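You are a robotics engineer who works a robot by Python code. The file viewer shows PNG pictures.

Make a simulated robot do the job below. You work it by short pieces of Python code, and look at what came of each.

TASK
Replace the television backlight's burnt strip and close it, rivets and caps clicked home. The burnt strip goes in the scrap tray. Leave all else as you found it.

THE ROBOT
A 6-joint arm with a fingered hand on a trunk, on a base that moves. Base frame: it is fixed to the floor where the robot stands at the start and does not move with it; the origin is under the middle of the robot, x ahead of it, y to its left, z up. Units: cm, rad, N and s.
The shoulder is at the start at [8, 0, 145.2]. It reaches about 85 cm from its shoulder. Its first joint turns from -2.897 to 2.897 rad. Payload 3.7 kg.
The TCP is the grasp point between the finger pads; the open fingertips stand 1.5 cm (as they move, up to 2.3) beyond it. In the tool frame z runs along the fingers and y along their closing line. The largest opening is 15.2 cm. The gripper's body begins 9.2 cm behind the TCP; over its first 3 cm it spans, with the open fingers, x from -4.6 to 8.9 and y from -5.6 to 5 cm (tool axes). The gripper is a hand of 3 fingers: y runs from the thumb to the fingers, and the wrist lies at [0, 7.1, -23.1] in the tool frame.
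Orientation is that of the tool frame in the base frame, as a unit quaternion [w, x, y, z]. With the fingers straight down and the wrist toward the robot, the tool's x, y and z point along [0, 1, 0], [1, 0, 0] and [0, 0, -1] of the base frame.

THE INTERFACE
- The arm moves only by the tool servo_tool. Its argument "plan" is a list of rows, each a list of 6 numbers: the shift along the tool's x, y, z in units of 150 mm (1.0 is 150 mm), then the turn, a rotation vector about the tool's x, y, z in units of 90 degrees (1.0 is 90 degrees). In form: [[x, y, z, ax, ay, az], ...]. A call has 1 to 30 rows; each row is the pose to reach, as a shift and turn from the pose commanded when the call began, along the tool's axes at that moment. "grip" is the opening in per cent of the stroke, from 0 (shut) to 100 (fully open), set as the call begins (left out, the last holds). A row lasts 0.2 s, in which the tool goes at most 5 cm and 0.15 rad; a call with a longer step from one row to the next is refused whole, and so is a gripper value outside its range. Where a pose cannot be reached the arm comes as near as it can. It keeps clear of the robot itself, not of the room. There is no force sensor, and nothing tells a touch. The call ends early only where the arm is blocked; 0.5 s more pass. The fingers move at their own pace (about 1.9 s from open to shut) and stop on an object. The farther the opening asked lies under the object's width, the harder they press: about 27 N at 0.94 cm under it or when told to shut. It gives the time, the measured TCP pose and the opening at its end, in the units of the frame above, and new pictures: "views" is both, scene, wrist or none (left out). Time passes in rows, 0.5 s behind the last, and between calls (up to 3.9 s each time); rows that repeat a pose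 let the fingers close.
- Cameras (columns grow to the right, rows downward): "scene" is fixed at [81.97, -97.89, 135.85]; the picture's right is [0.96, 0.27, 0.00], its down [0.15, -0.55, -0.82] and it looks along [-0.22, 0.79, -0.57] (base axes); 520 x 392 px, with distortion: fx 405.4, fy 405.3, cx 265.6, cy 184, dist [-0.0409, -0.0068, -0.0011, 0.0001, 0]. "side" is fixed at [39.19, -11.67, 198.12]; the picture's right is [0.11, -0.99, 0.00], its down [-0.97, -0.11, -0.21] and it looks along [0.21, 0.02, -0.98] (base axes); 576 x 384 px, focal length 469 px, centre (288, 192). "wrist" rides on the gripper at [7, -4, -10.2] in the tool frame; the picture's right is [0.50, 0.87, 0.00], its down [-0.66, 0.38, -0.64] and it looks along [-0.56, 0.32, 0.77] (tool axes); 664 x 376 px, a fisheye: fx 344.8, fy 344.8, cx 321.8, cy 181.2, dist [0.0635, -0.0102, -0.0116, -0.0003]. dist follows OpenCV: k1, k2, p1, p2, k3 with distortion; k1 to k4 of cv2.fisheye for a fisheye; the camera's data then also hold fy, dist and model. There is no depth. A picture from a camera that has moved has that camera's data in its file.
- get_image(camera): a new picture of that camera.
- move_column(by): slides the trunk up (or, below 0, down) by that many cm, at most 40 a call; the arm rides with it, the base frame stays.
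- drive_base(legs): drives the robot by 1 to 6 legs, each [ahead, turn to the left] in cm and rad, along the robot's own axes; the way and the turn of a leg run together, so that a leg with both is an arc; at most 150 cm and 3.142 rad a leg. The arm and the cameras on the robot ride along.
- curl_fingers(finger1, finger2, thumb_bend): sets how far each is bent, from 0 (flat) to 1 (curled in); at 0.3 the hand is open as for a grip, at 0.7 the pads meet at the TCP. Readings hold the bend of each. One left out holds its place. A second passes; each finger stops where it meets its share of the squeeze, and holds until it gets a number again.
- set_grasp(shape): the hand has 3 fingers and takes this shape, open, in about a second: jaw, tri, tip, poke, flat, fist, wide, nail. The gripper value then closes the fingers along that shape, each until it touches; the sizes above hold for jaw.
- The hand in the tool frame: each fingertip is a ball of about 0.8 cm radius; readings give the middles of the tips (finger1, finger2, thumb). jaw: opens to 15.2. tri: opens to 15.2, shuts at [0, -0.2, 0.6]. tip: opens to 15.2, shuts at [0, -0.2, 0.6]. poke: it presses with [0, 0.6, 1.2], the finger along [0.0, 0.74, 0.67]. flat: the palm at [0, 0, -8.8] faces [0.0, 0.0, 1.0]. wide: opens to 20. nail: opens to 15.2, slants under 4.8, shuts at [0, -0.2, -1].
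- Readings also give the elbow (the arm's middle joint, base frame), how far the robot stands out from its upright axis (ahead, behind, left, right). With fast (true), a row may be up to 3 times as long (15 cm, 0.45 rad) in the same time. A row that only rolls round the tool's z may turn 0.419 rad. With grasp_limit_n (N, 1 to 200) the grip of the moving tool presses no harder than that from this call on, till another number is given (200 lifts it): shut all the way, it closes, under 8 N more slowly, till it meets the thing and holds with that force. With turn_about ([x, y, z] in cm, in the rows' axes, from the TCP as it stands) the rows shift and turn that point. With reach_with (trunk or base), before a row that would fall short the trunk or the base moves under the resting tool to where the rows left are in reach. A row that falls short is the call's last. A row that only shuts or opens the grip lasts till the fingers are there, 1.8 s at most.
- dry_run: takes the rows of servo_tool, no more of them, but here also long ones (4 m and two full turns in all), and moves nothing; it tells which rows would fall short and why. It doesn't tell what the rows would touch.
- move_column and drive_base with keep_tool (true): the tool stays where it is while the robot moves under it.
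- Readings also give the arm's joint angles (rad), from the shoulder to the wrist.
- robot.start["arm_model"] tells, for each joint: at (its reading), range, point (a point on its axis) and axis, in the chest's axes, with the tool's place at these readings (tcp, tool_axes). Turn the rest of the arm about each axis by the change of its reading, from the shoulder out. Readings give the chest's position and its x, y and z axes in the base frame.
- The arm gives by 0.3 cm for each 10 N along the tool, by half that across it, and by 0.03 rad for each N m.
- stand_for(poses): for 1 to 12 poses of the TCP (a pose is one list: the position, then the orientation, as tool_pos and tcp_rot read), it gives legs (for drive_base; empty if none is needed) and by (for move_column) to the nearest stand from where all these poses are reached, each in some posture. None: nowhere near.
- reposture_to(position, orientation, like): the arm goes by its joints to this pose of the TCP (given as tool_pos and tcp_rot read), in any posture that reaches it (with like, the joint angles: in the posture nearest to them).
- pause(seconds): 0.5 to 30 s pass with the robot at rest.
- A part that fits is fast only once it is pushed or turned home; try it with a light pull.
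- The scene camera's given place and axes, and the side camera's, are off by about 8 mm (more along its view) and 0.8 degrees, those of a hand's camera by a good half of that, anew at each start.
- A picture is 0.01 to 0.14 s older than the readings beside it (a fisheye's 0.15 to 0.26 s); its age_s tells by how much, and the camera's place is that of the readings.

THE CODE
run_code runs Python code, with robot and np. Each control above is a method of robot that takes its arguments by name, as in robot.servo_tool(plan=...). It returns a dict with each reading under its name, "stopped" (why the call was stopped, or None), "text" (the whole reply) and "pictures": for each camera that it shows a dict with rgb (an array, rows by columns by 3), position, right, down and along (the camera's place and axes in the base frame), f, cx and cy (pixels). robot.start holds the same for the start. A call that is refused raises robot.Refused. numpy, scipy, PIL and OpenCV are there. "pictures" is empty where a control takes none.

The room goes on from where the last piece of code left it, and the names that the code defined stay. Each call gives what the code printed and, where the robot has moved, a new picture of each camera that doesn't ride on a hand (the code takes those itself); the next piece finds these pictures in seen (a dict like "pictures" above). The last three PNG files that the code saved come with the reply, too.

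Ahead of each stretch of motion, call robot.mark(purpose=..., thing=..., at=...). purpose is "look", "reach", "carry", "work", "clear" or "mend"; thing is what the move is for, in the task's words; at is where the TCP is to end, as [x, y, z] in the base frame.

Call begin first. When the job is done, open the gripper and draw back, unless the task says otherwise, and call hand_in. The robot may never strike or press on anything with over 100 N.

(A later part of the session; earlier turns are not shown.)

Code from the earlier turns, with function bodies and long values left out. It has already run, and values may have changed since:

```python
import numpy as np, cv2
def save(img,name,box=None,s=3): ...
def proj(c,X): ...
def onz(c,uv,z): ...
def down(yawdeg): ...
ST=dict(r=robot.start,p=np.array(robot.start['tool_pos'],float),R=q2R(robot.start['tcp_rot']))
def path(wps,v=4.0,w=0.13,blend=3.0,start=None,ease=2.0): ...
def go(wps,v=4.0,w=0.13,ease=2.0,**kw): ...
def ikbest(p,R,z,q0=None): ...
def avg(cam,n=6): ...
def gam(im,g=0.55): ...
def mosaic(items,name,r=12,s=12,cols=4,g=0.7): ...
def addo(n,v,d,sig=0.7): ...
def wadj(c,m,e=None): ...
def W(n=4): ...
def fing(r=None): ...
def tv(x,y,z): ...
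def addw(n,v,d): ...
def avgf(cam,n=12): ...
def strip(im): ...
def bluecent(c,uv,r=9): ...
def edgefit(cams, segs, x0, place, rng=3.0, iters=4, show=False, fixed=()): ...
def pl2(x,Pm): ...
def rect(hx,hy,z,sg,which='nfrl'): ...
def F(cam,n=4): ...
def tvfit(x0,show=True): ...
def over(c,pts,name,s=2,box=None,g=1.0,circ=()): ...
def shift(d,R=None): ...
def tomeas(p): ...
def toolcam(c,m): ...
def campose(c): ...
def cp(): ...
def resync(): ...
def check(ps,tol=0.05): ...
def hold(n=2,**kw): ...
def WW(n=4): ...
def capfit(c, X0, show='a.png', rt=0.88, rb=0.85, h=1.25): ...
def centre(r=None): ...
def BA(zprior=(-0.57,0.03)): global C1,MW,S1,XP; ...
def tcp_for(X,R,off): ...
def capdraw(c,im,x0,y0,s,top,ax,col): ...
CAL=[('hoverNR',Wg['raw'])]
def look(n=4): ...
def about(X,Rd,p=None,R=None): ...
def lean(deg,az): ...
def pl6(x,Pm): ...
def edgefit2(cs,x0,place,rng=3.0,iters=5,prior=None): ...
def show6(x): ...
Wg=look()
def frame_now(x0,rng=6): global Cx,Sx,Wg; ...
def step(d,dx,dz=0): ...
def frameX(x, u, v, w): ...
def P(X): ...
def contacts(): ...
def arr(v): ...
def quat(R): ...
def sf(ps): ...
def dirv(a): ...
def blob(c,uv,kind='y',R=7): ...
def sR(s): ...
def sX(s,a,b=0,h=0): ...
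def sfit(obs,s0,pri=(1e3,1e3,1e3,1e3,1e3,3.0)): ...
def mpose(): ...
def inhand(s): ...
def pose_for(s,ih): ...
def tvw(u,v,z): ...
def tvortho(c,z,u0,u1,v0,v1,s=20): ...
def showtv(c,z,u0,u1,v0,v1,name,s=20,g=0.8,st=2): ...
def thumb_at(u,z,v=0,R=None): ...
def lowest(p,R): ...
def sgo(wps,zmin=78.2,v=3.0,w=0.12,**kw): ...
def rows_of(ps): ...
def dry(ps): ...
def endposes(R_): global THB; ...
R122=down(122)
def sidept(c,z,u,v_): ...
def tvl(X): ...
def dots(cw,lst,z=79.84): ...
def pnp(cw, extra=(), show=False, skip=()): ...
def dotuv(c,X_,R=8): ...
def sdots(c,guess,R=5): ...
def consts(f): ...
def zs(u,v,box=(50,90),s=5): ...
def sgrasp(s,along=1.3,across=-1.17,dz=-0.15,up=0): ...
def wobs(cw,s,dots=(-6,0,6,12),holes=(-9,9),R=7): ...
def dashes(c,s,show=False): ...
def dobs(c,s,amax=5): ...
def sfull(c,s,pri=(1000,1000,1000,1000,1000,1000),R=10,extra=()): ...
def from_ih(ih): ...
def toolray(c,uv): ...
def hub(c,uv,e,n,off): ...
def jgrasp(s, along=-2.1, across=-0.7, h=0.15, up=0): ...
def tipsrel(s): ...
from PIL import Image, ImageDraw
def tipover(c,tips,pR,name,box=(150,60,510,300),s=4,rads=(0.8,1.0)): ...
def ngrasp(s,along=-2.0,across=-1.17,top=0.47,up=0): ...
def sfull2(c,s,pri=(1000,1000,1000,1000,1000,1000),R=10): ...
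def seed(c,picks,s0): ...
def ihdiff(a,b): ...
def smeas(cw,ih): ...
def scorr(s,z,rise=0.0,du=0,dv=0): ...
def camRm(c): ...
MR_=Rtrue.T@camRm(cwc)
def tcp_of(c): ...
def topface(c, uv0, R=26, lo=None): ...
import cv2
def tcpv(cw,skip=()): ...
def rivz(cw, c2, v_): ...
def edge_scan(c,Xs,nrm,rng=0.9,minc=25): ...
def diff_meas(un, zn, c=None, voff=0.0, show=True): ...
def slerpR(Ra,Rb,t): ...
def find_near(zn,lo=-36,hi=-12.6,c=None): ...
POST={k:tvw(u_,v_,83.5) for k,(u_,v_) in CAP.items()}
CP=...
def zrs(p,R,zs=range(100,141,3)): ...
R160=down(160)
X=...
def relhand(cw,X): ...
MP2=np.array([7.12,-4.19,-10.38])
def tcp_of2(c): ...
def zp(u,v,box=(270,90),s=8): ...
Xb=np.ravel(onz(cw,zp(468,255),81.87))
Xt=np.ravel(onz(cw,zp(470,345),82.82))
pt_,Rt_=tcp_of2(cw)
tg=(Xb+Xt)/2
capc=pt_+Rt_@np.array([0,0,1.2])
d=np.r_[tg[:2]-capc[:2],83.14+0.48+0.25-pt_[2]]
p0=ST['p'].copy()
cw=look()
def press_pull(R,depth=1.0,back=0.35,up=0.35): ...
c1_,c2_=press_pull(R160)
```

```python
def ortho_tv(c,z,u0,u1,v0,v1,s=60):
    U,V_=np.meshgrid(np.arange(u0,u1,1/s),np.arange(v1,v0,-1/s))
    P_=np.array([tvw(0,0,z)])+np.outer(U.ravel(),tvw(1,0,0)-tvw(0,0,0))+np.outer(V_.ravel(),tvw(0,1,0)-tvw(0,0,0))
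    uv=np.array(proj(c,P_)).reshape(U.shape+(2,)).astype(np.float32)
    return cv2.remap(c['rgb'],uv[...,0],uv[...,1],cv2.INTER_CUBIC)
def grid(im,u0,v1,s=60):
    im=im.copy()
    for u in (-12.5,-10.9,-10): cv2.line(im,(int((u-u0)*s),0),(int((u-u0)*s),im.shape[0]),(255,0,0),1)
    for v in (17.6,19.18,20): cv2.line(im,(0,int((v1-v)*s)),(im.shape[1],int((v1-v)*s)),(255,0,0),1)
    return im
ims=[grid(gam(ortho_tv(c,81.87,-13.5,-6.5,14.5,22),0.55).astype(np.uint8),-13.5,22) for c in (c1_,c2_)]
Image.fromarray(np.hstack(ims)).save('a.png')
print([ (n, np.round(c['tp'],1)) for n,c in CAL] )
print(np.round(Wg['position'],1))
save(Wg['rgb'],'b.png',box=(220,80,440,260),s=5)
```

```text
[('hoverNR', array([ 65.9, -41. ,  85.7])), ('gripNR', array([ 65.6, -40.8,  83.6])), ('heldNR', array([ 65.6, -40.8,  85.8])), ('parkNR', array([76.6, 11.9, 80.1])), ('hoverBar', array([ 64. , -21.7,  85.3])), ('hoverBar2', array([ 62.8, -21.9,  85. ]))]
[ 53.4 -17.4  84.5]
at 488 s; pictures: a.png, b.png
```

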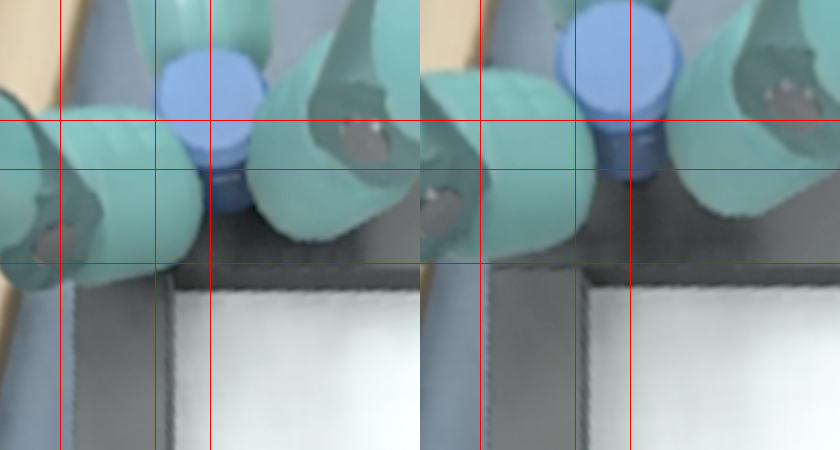

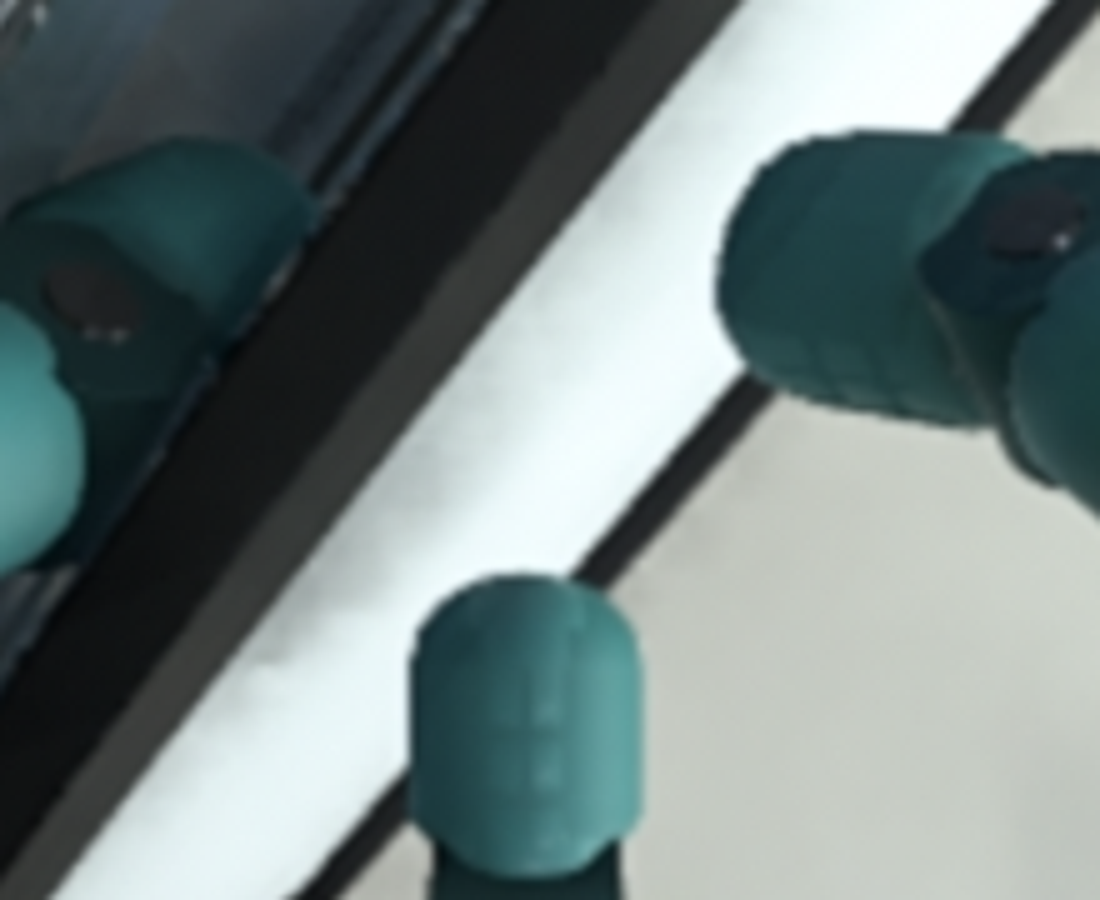

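```python
CALD=dict(CAL); cg=CALD['gripNR']
def grid2(im,u0,v1,us,vs,s):
    im=im.copy()
    for u in us: cv2.line(im,(int((u-u0)*s),0),(int((u-u0)*s),im.shape[0]),(255,0,0),1)
    for v in vs: cv2.line(im,(0,int((v1-v)*s)),(im.shape[1],int((v1-v)*s)),(255,0,0),1)
    return im
a1=grid2(gam(ortho_tv(cg,81.87,-13.5,-6.5,-22.5,-15,100),0.5).astype(np.uint8),-13.5,-15,(-12.5,-10.9,-10),(-17.6,-19.18,-20),100)
a2=grid2(gam(ortho_tv(c1_,81.87,-13.5,-6.5,14.5,22,100),0.5).astype(np.uint8),-13.5,22,(-12.5,-10.9,-10),(17.6,19.18,20),100)
Image.fromarray(np.hstack([a1,a2])).save('a.png')
save(gam(cg['rgb'],0.6),'b.png',box=(220,80,440,260),s=5)
save(gam(c1_['rgb'],0.6),'c.png',box=(220,80,440,260),s=5)
print(cg['r']['tool_pos'],cg['r']['fingertips'],np.round(cg['position'],2),np.round(c1_['position'],2))
```

```text
[65.61, -40.84, 83.59] [[1.16, 0.72, 0.37], [-1.15, 0.61, 0.3], [0.07, -1.5, 0.39]] [ 62.01 -47.87  93.74] [ 65.96 -10.67  93.61]
at 488 s; pictures: a.png, b.png, c.png
```

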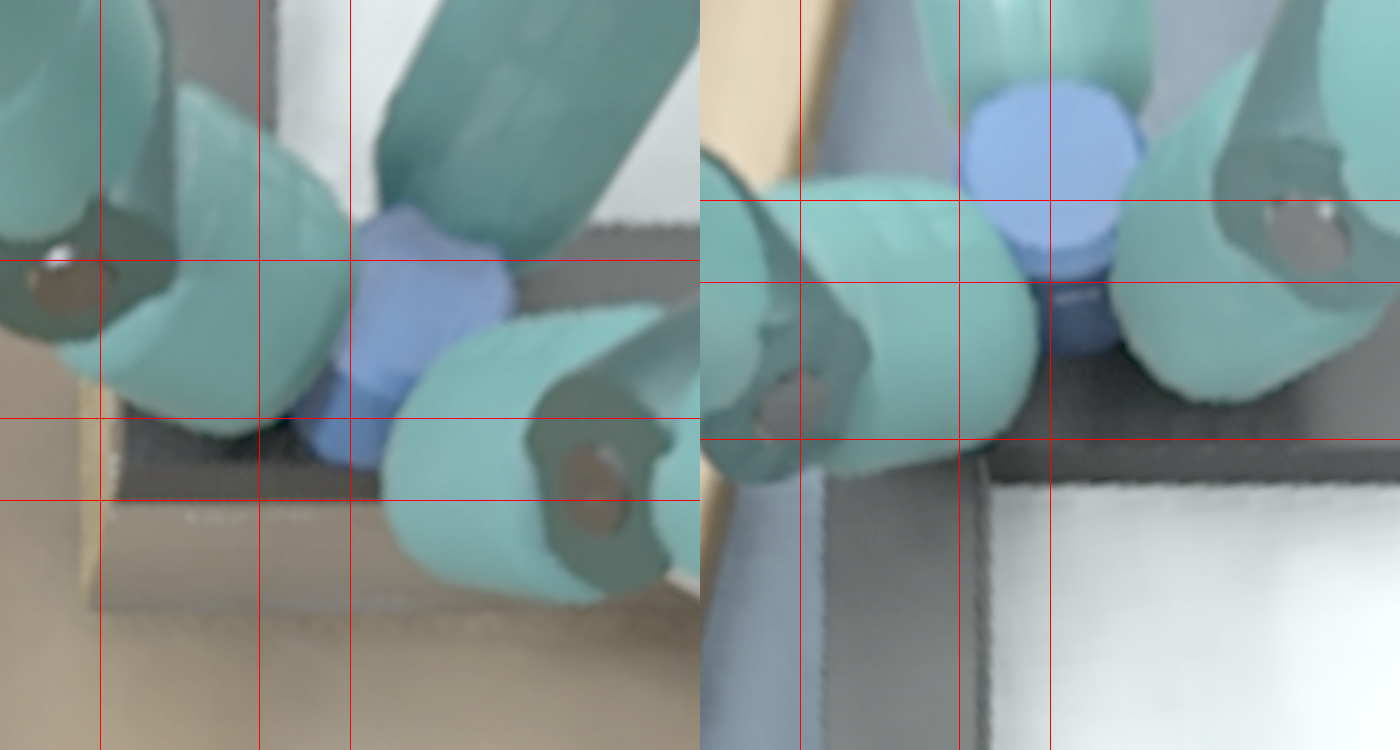

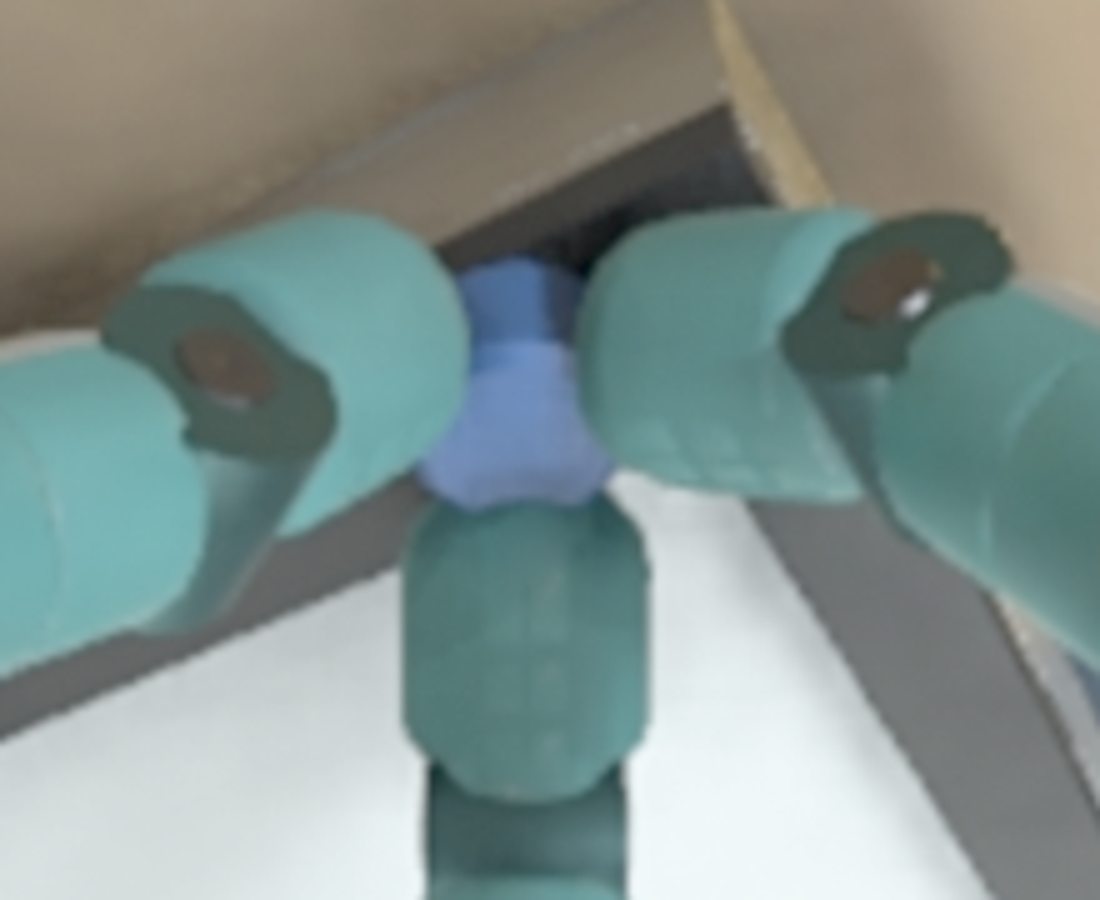

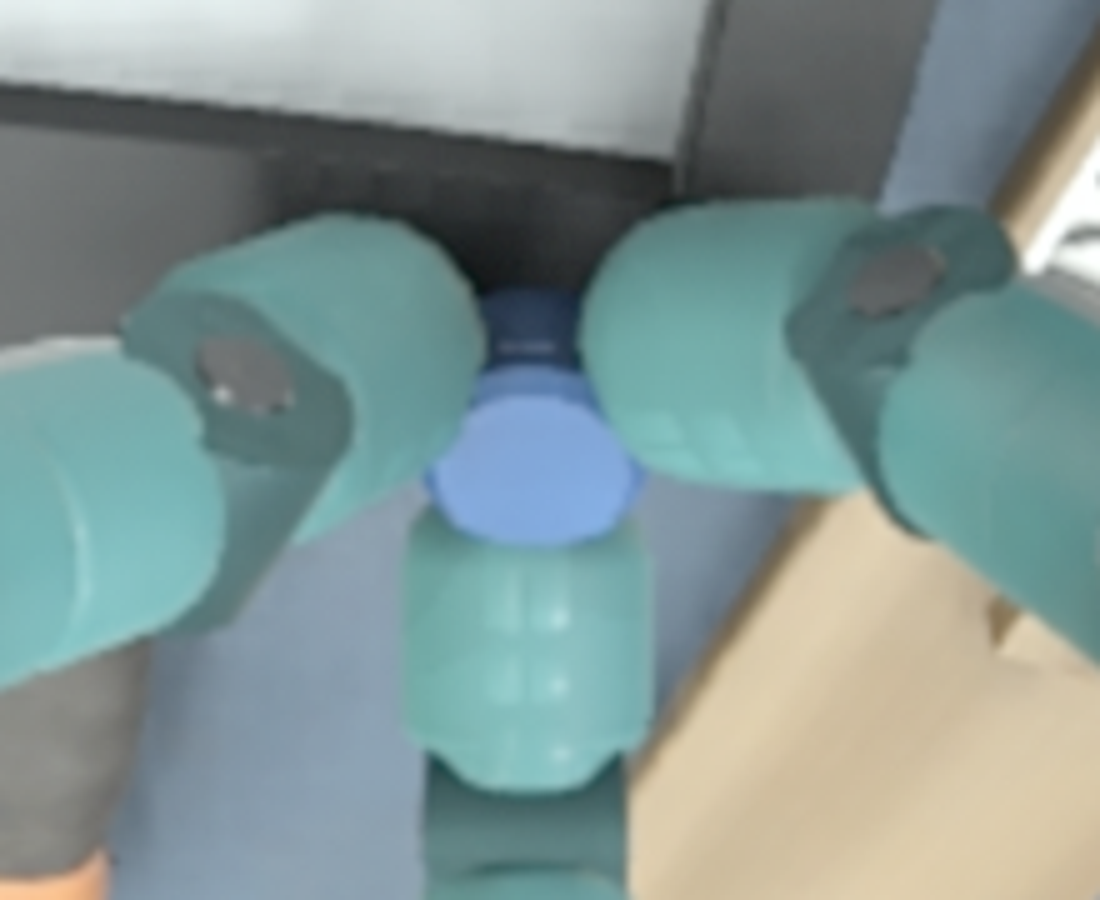

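```python
robot.mark(purpose='work',thing='cap',at=[64.4,-2.6,84.5])
pxy=ST['p'].copy()
def Z(z): return np.r_[pxy[:2],z]
print(pxy)
go([(Z(pxy[2]-0.75),R160)],v=0.25)
cw=look(); save(cw['rgb'],'a.png',box=(220,80,440,260),s=5); print(ST['r']['chest axes'][2])
go([(Z(pxy[2]-0.7),R160),(Z(85.7),R160)],v=0.5,grip=17,grasp_limit_n=200)
cw=look(); save(cw['rgb'],'b.png',box=(220,80,440,260),s=5); CUNC=cw
X=capfit(cw,np.r_[POST['NL'][:2],83.3],'c.png',rt=.9,rb=.88)
```

```text
[64.32 -2.47 84.43]
t 489.6 at [64.31 -2.47 83.42] err [-0.01 -0.   -0.26] rot 0.006 gap 1.62 q [-0.59  0.43  1.93 -0.37 -1.73 -2.72]
[-0.0001, 0.0, 1.0]
t 491.6 at [64.39 -2.48 85.47] err [ 0.07 -0.01 -0.23] rot 0.006 gap 2.61 q [-0.59  0.47  1.95 -0.38 -1.79 -2.75]
cap [64.41 -2.41 83.3 ] med 0.42 rel hand [-0.02 -0.04 -2.15]
at 492 s; pictures: scene, side, a.png, b.png, c.png
```

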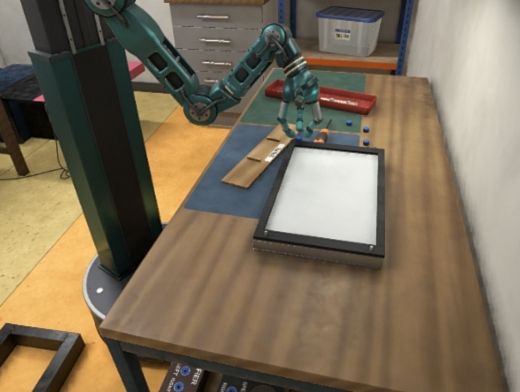

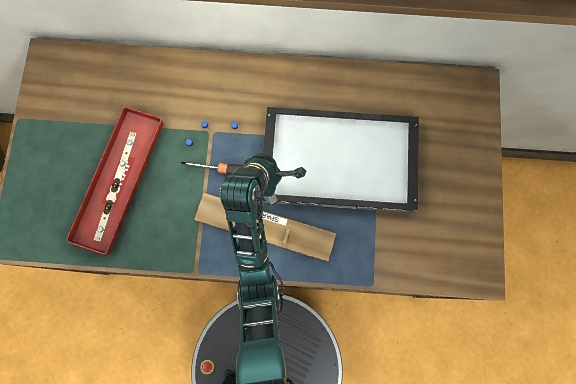

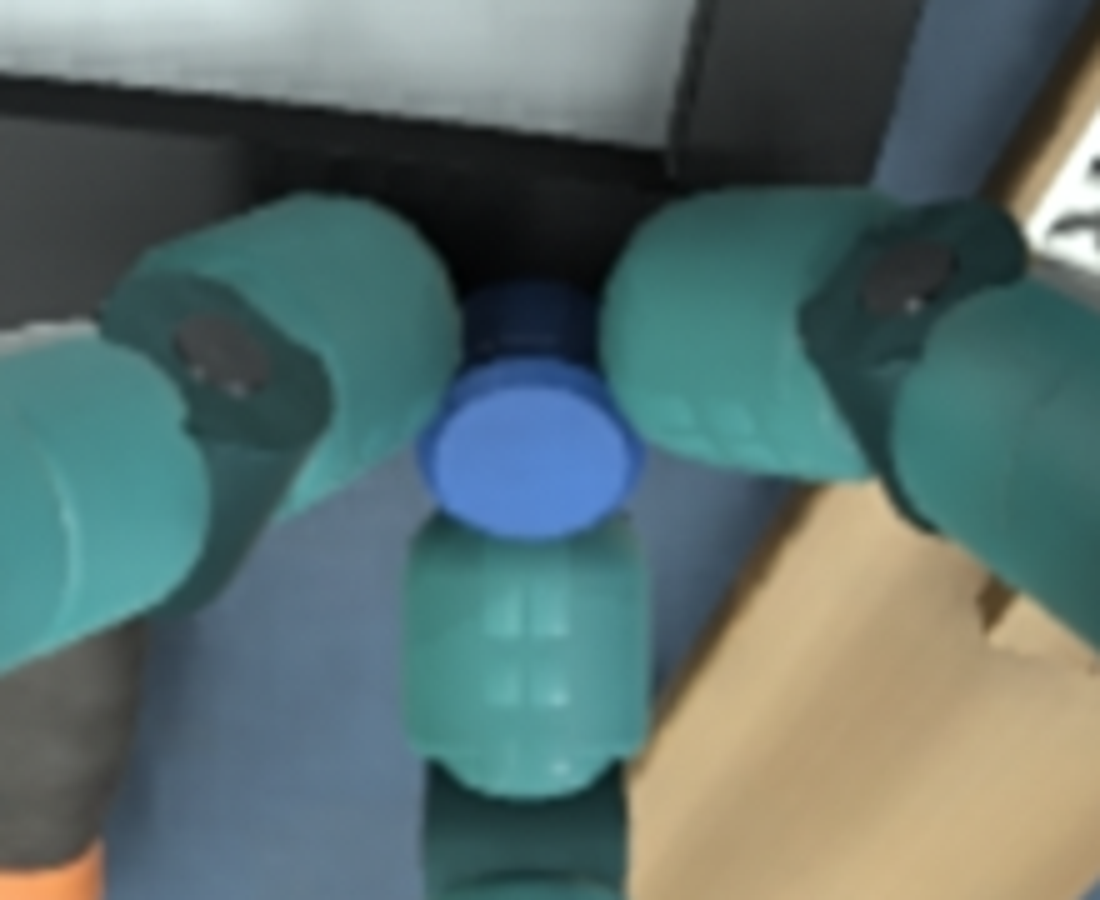

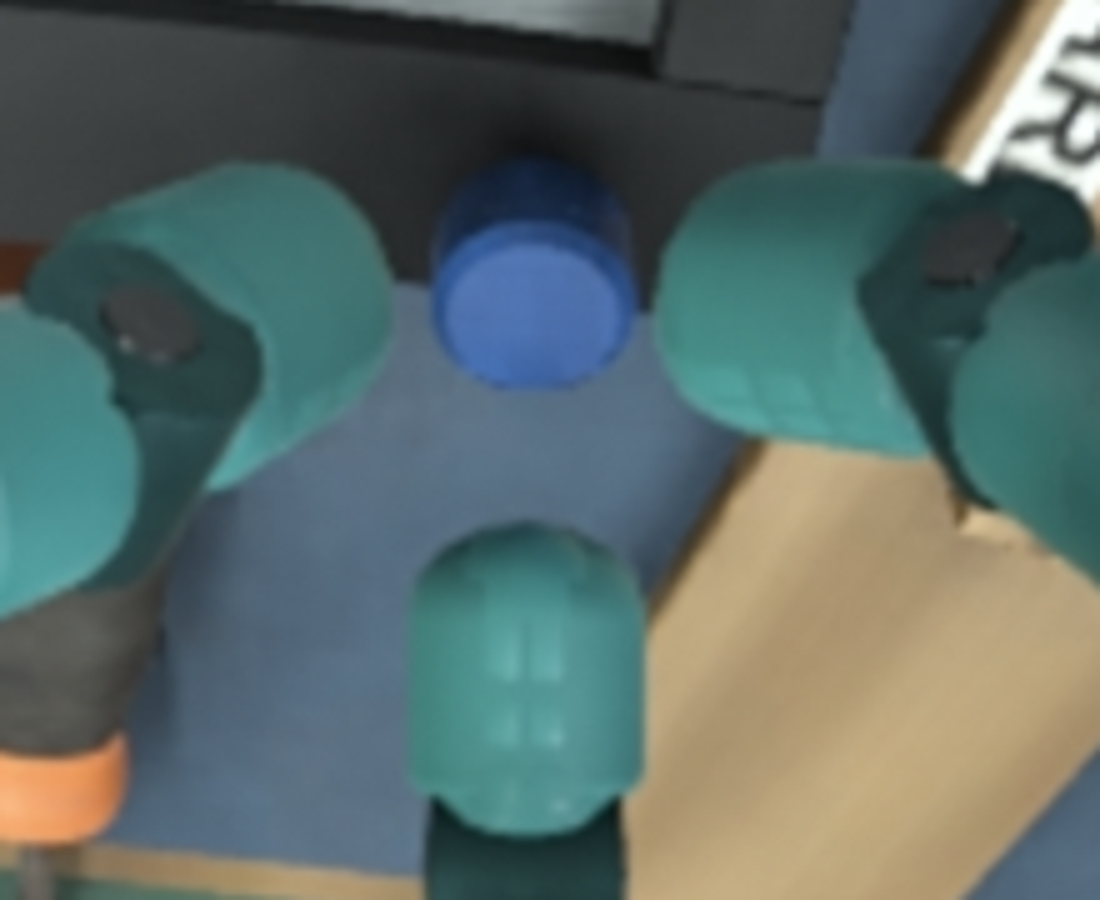

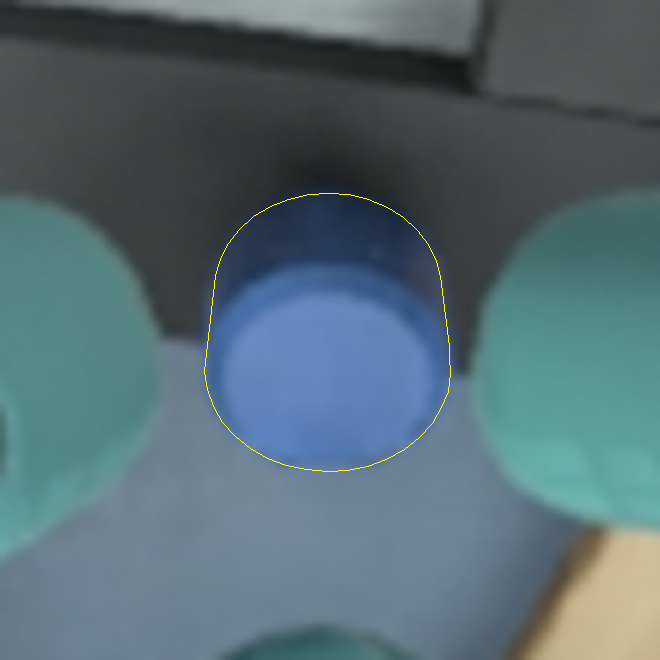

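```python
hold(1,grip=0)
go([(Z(84.9),R160),(Z(83.6),R160)],v=0.3)
cw=look(); save(cw['rgb'],'a.png',box=(220,80,440,260),s=5)
print('pressed',np.round(tcp_of2(cw)[0],2),ST['r']['chest axes'][2],ST['r']['fingertips'])
go([(Z(85.5),R160)],v=0.6)
hold(1,grip=17)
cw=look(); save(cw['rgb'],'b.png',box=(220,80,440,260),s=5); CCLK=cw
ims=[grid2(gam(ortho_tv(c,81.87,-13.5,-6.5,14.5,22,100),0.5).astype(np.uint8),-13.5,22,(-12.5,-10.9,-10),(17.6,19.18,20),100) for c in (CUNC,CCLK)]
Image.fromarray(np.hstack(ims)).save('c.png')
```

```text
t 493.6 at [64.39 -2.48 85.46] err [ 0.07 -0.01 -0.24] rot 0.006 gap 0.0 q [-0.59  0.47  1.95 -0.38 -1.79 -2.75]
t 495.9 at [64.5  -2.24 84.78] err [0.18 0.23 1.18] rot 0.023 gap 0.0 q [-0.59  0.45  1.94 -0.37 -1.75 -2.73]
pressed [64.5  -2.35 84.87] [-0.0036, -0.0001, 1.0] [[0.6, 0.29, 0.59], [-0.54, 0.23, 0.59], [0.04, -0.74, 0.66]]
t 498.2 at [64.43 -2.6  85.15] err [ 0.11 -0.13 -0.35] rot 0.008 gap 0.0 q [-0.59  0.46  1.95 -0.38 -1.79 -2.75]
t 499.1 at [64.43 -2.58 85.16] err [ 0.11 -0.11 -0.34] rot 0.008 gap 2.5 q [-0.59  0.46  1.95 -0.38 -1.79 -2.75]
at 500 s; pictures: scene, side, a.png, b.png, c.png
```

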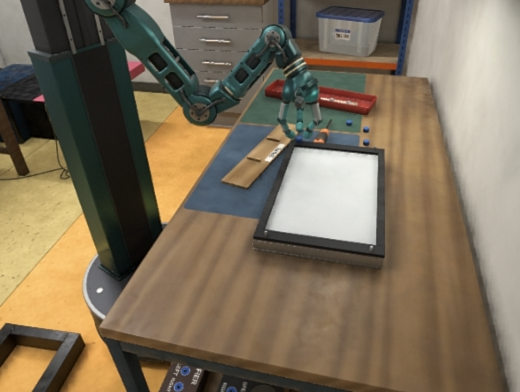

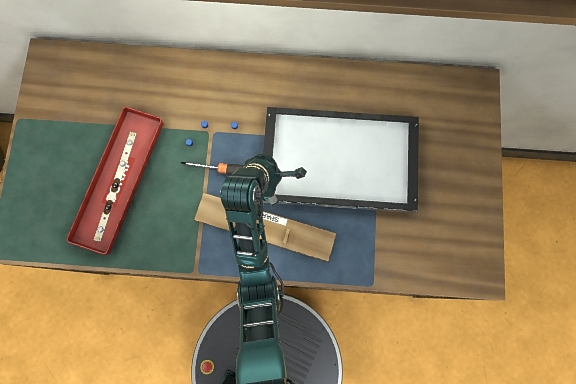

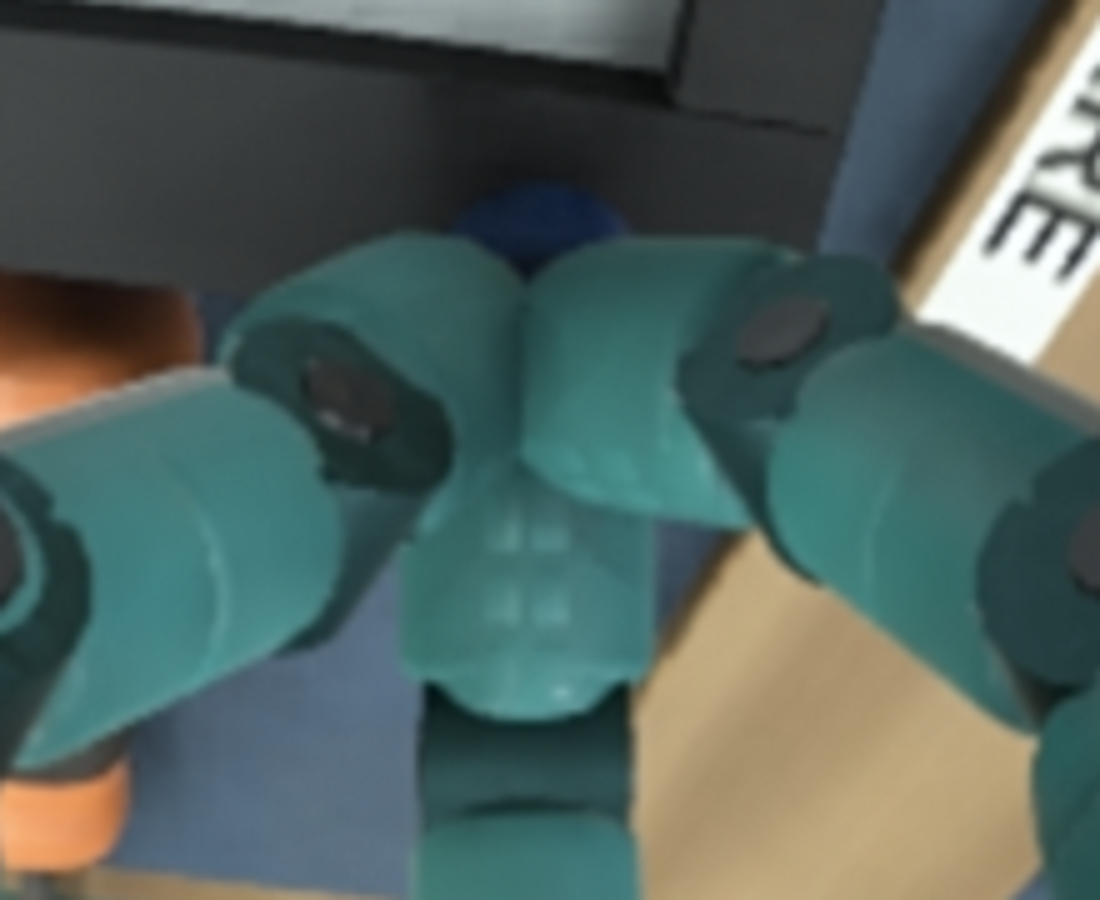

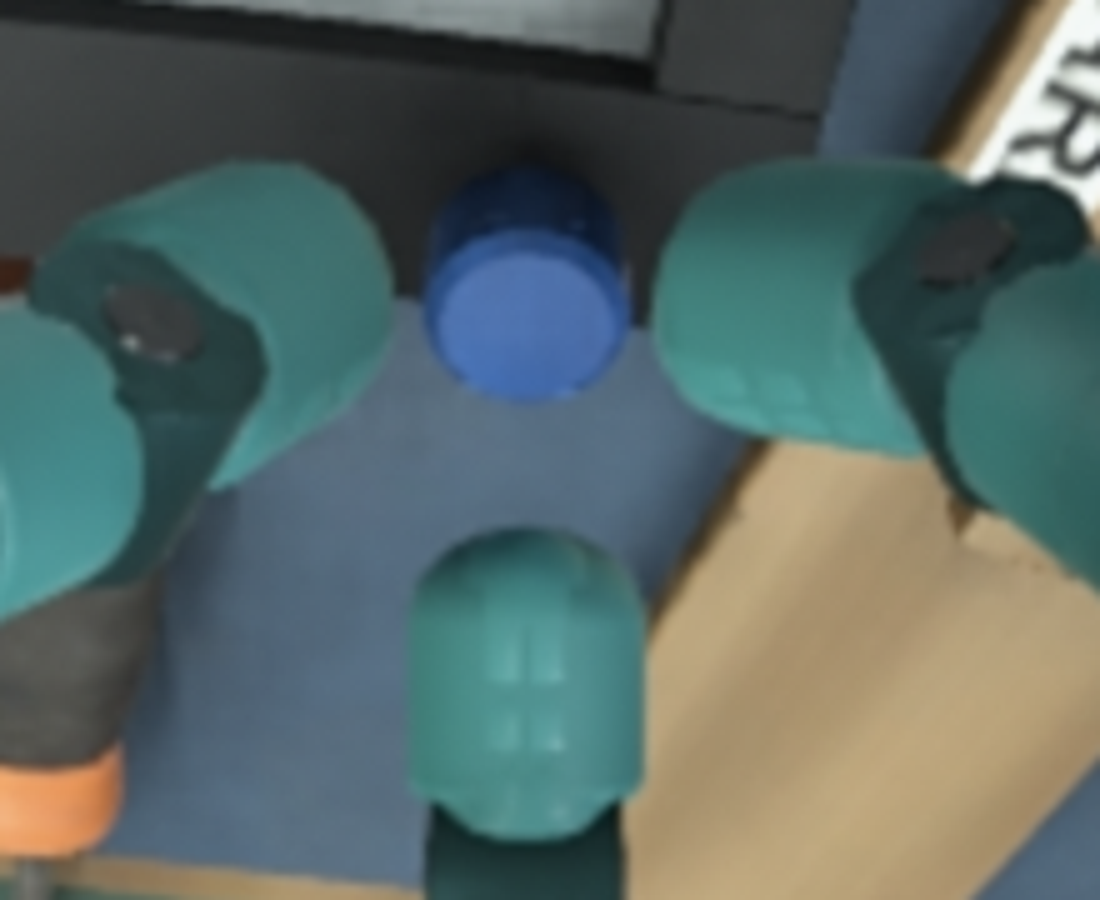

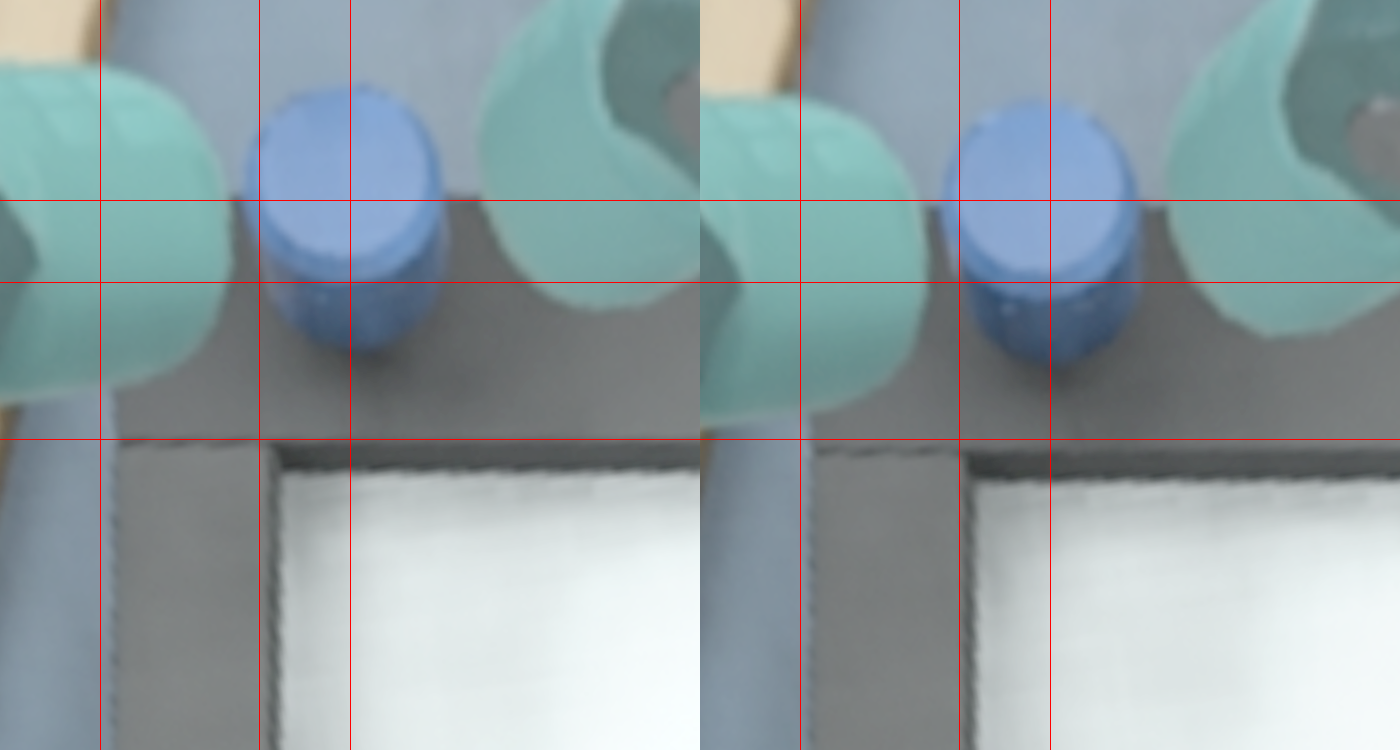

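```python
go([(Z(83.8),R160)],v=0.6)
hold(4,grip=6.5,grasp_limit_n=2)
cw=look(); save(cw['rgb'],'a.png',box=(220,80,440,260),s=5); print(ST['r']['fingertips'])
go([(Z(84.45),R160)],v=0.2)
cw=look(); save(cw['rgb'],'b.png',box=(220,80,440,260),s=5); print(ST['r']['fingertips'],ST['r']['chest axes'][2])
```

```text
t 501.0 at [64.29 -2.48 83.48] err [-0.03 -0.01 -0.32] rot 0.006 gap 2.5 q [-0.59  0.43  1.93 -0.37 -1.74 -2.72]
t 502.4 at [64.29 -2.51 83.46] err [-0.03 -0.04 -0.34] rot 0.006 gap 1.64 q [-0.59  0.43  1.93 -0.37 -1.74 -2.72]
[[1.39, 0.77, 0.68], [-1.34, 0.79, 0.61], [0.09, -1.57, 0.6]]
t 504.3 at [64.35 -2.61 84.17] err [ 0.03 -0.14 -0.28] rot 0.008 gap 1.64 q [-0.59  0.44  1.94 -0.37 -1.75 -2.73]
[[1.2, 0.65, 0.48], [-1.3, 0.69, 0.43], [0.08, -1.51, 0.5]] [0.0, 0.0, 1.0]
at 505 s; pictures: scene, side, a.png, b.png
```

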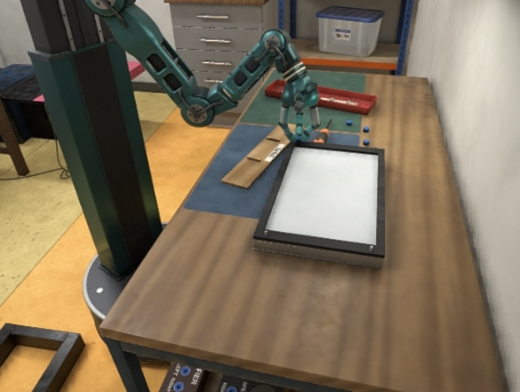

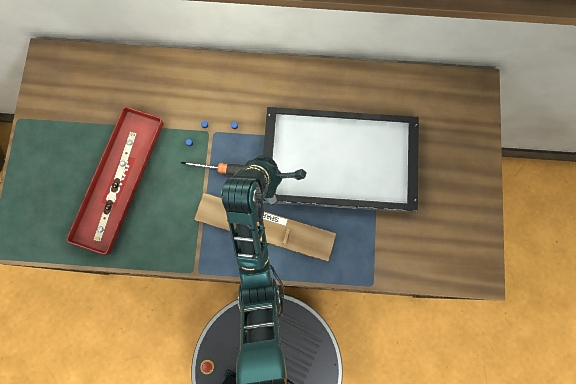

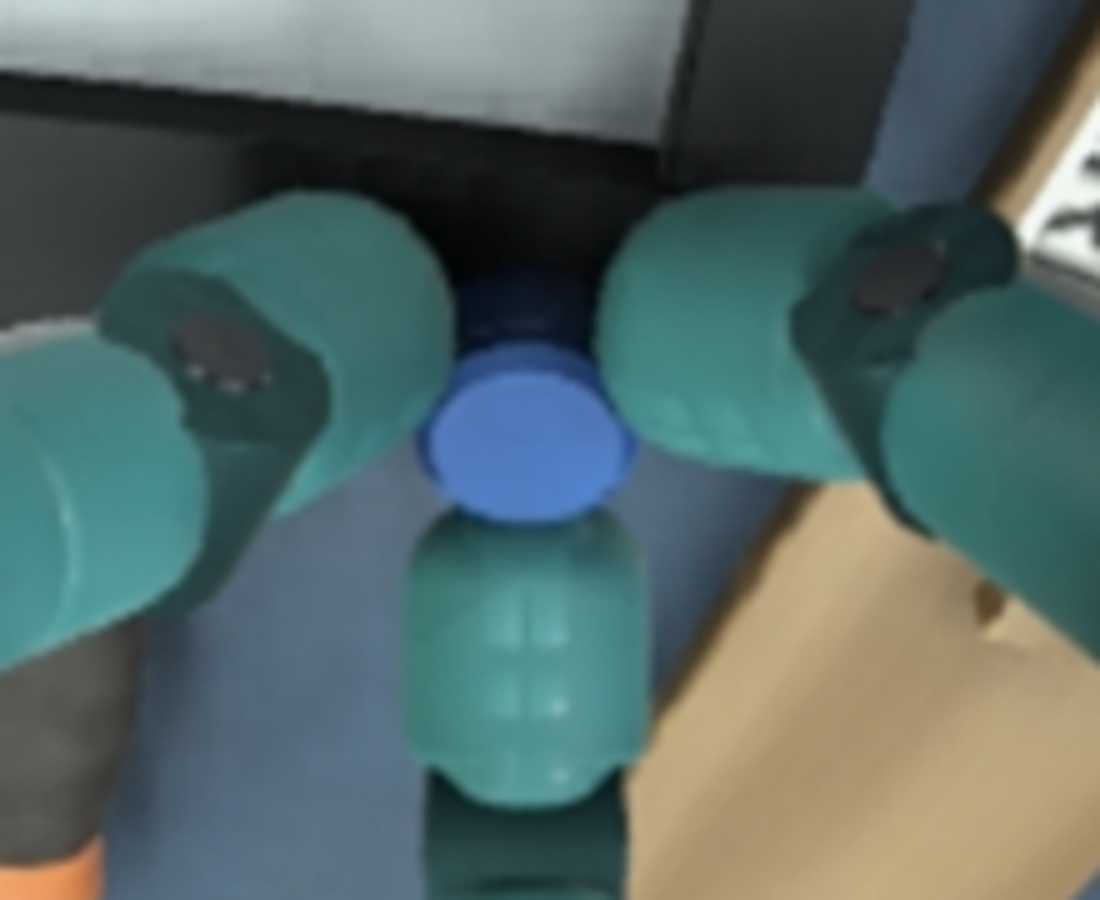

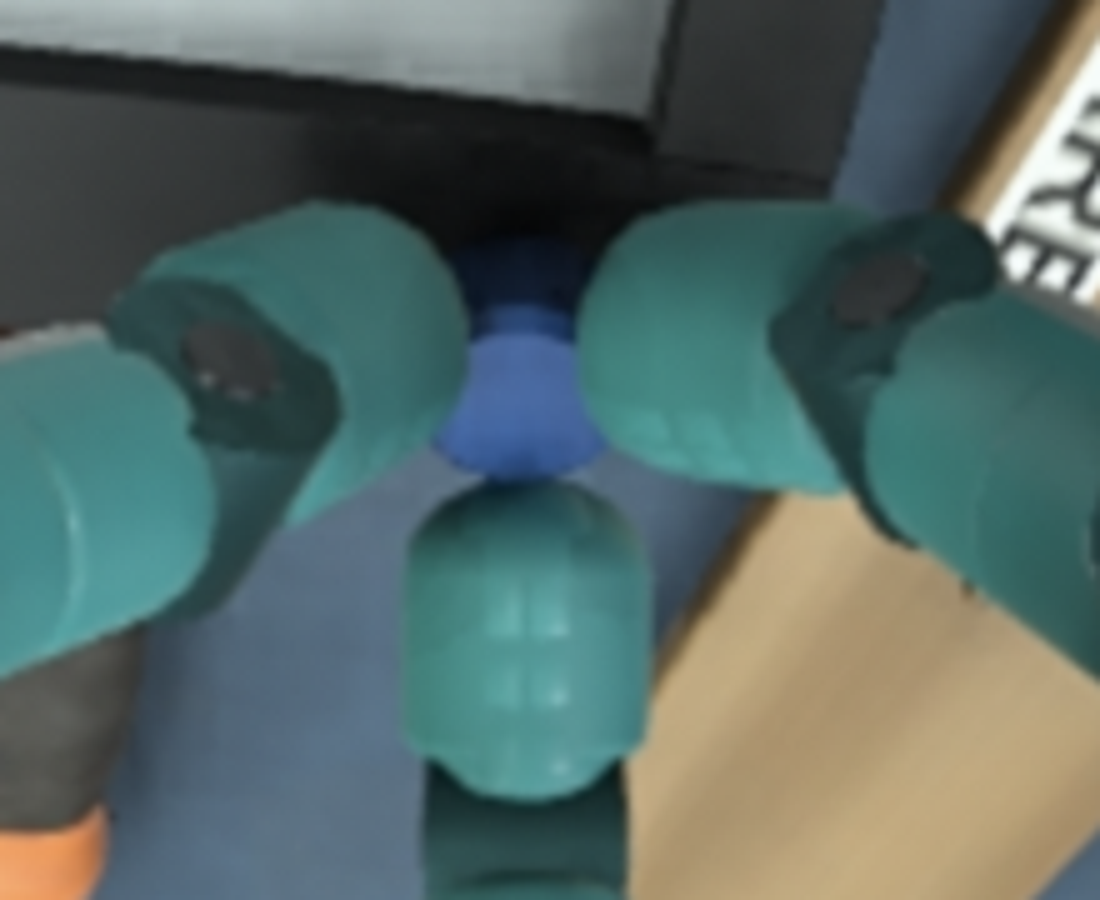

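```python
R170=down(170)
def goto_cap(key,R,via,zh=82.6):
    off=ST['p']-mpose()[0]; off[:2]=0
    wps=via+[(np.r_[CP[key][:2],zh]+off,R)]
    t=dry(path(wps,v=2.6)+[(np.r_[CP[key][:2],79.4]+off,R)])
    if 'every row' not in t: print(t); return None
    robot.mark(purpose='reach',thing='cap',at=[float(v) for v in np.round(CP[key]+[0,0,.35],1)])
    go(wps,v=2.6,grip=19,grasp_limit_n=200)
    cw=look(); save(cw['rgb'],'c.png',s=2)
    X=capfit(cw,CP[key],'a.png',rt=.9,rb=.88); d=np.array(X)-tcp_of2(cw)[0]; print('rel',np.round(d,2)); return d
d=goto_cap('a',R170,[(ST['p']+np.array([0,0,0.3]),R160),(ST['p']+np.array([0.3,0.5,2.6]),R160),(np.array([73,14,85.5]),R170)])
```

```text
t 507.8 at [75.8  18.72 82.7 ] err [-0.12 -0.09 -0.2 ] rot 0.009 gap 2.81 q [-0.89  0.98  0.79 -0.47 -1.24 -2.39]
cap [75.96 19.01 79.11] med 0.16 rel hand [ 0.07  0.25 -3.75]
rel [ 0.04  0.37 -3.77]
at 508 s; pictures: scene, side, c.png, a.png
```

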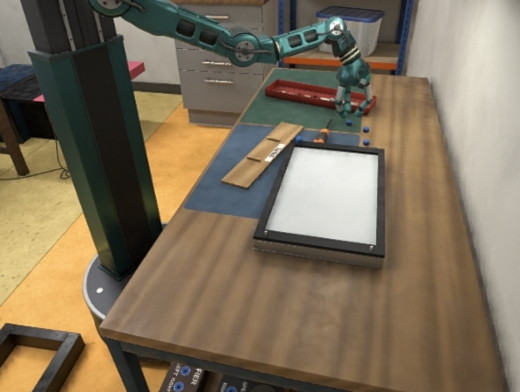

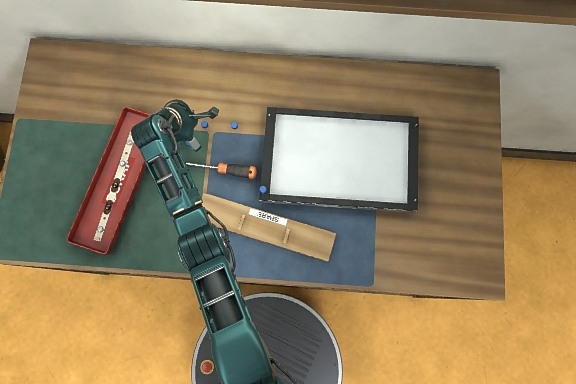

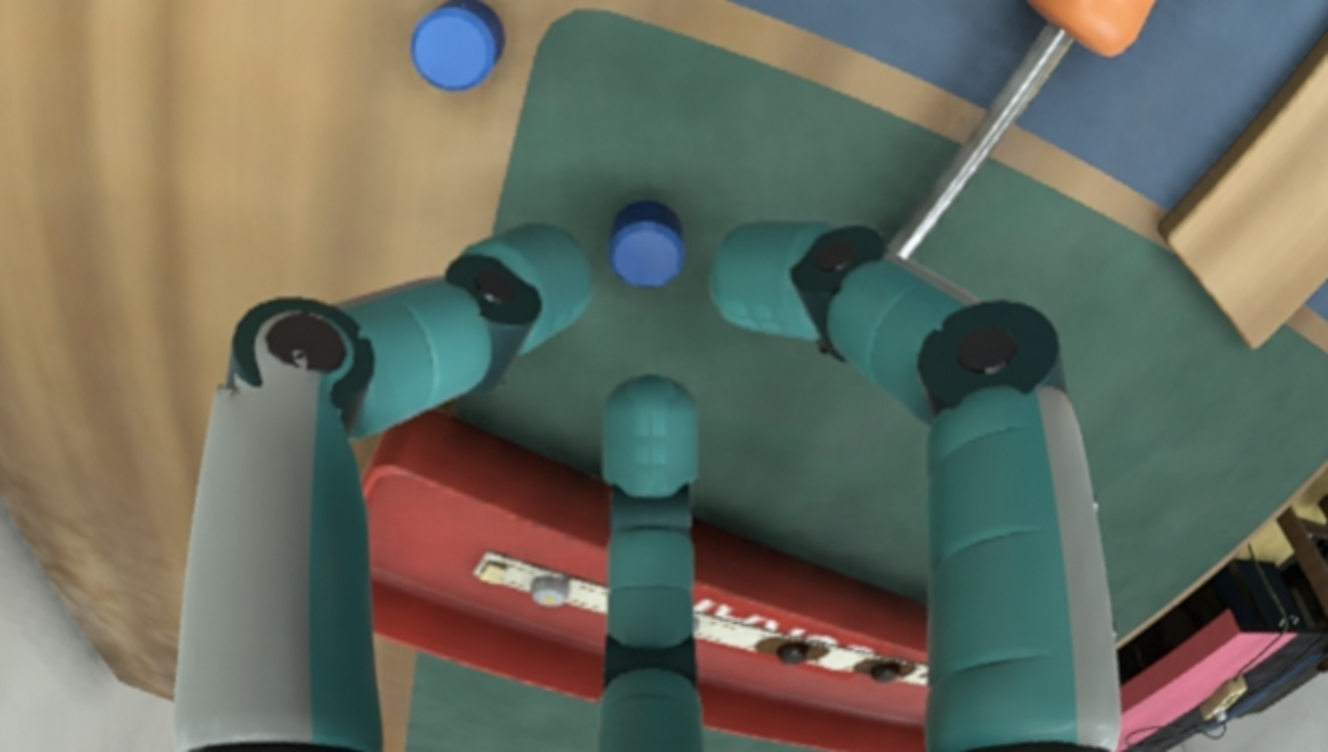

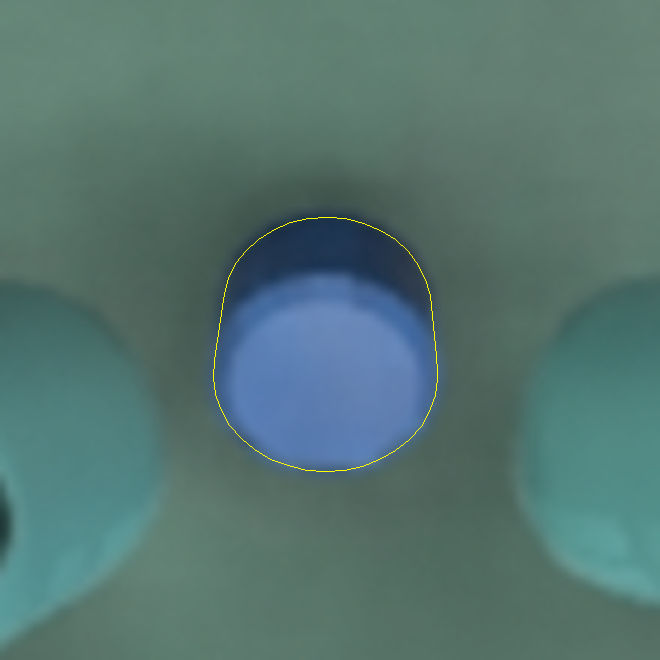

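```python
def pick_and_hover(d,R,post,Rp,via,v=3.0):
    go([(ST['p']+np.array([d[0],d[1],-1.0]),R),(ST['p']+d,R)],v=0.8)
    hold(3,grip=6.5)
    cw=WW(); 
    print(ST['r']['fingertips'],ST['r']['finger_gap'],ST['r']['tool_pos'])
    if ST['r']['finger_gap']<1.2: return None
    robot.mark(purpose='carry',thing='cap',at=[float(v) for v in np.round(POST[post],1)])
    off=np.array([0,0,0.25])
    wps=[(ST['p']+np.array([0,0,3.0]),R)]+via+[(np.r_[POST[post][:2],86.1]+off,Rp)]
    t=dry(path(wps,v=v)[:29]+[(np.r_[POST[post][:2],83.3],Rp)])
    if 'every row' not in t: print(t); return None
    go(wps,v=v)
    cw=look(); save(cw['rgb'],'c.png',s=2)
    over(cw,[np.r_[tcp_of2(cw)[0][:2],z] for z in (81.85,82.82)],'a.png',s=8,box=(270,90,385,200))
    return cw
cw=pick_and_hover(np.array([0.05,0.3,-3.3]),R170,'NR',R122,[(np.array([72,5,87]),down(160)),(np.array([67.5,-25,87]),down(130))])
```

```text
t 509.7 at [75.95 19.26 79.62] err [-0.02  0.15  0.02] rot 0.009 gap 2.81 q [-0.89  1.    0.64 -0.5  -1.12 -2.31]
t 511.1 at [76.03 19.11 79.48] err [ 0.06  0.   -0.12] rot 0.009 gap 1.63 q [-0.89  1.    0.63 -0.5  -1.11 -2.31]
[[1.28, 0.77, 0.53], [-1.1, 0.59, 0.42], [0.01, -1.3, 0.52]] 1.63 [76.03, 19.11, 79.48]
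t 516.4 at [ 66.01 -40.9   85.94] err [ 0.32  0.   -0.41] rot 0.005 gap 1.65 q [ 0.2   0.73  1.45 -0.29 -1.53 -2.76]
at 517 s; pictures: scene, side, c.png, a.png
```

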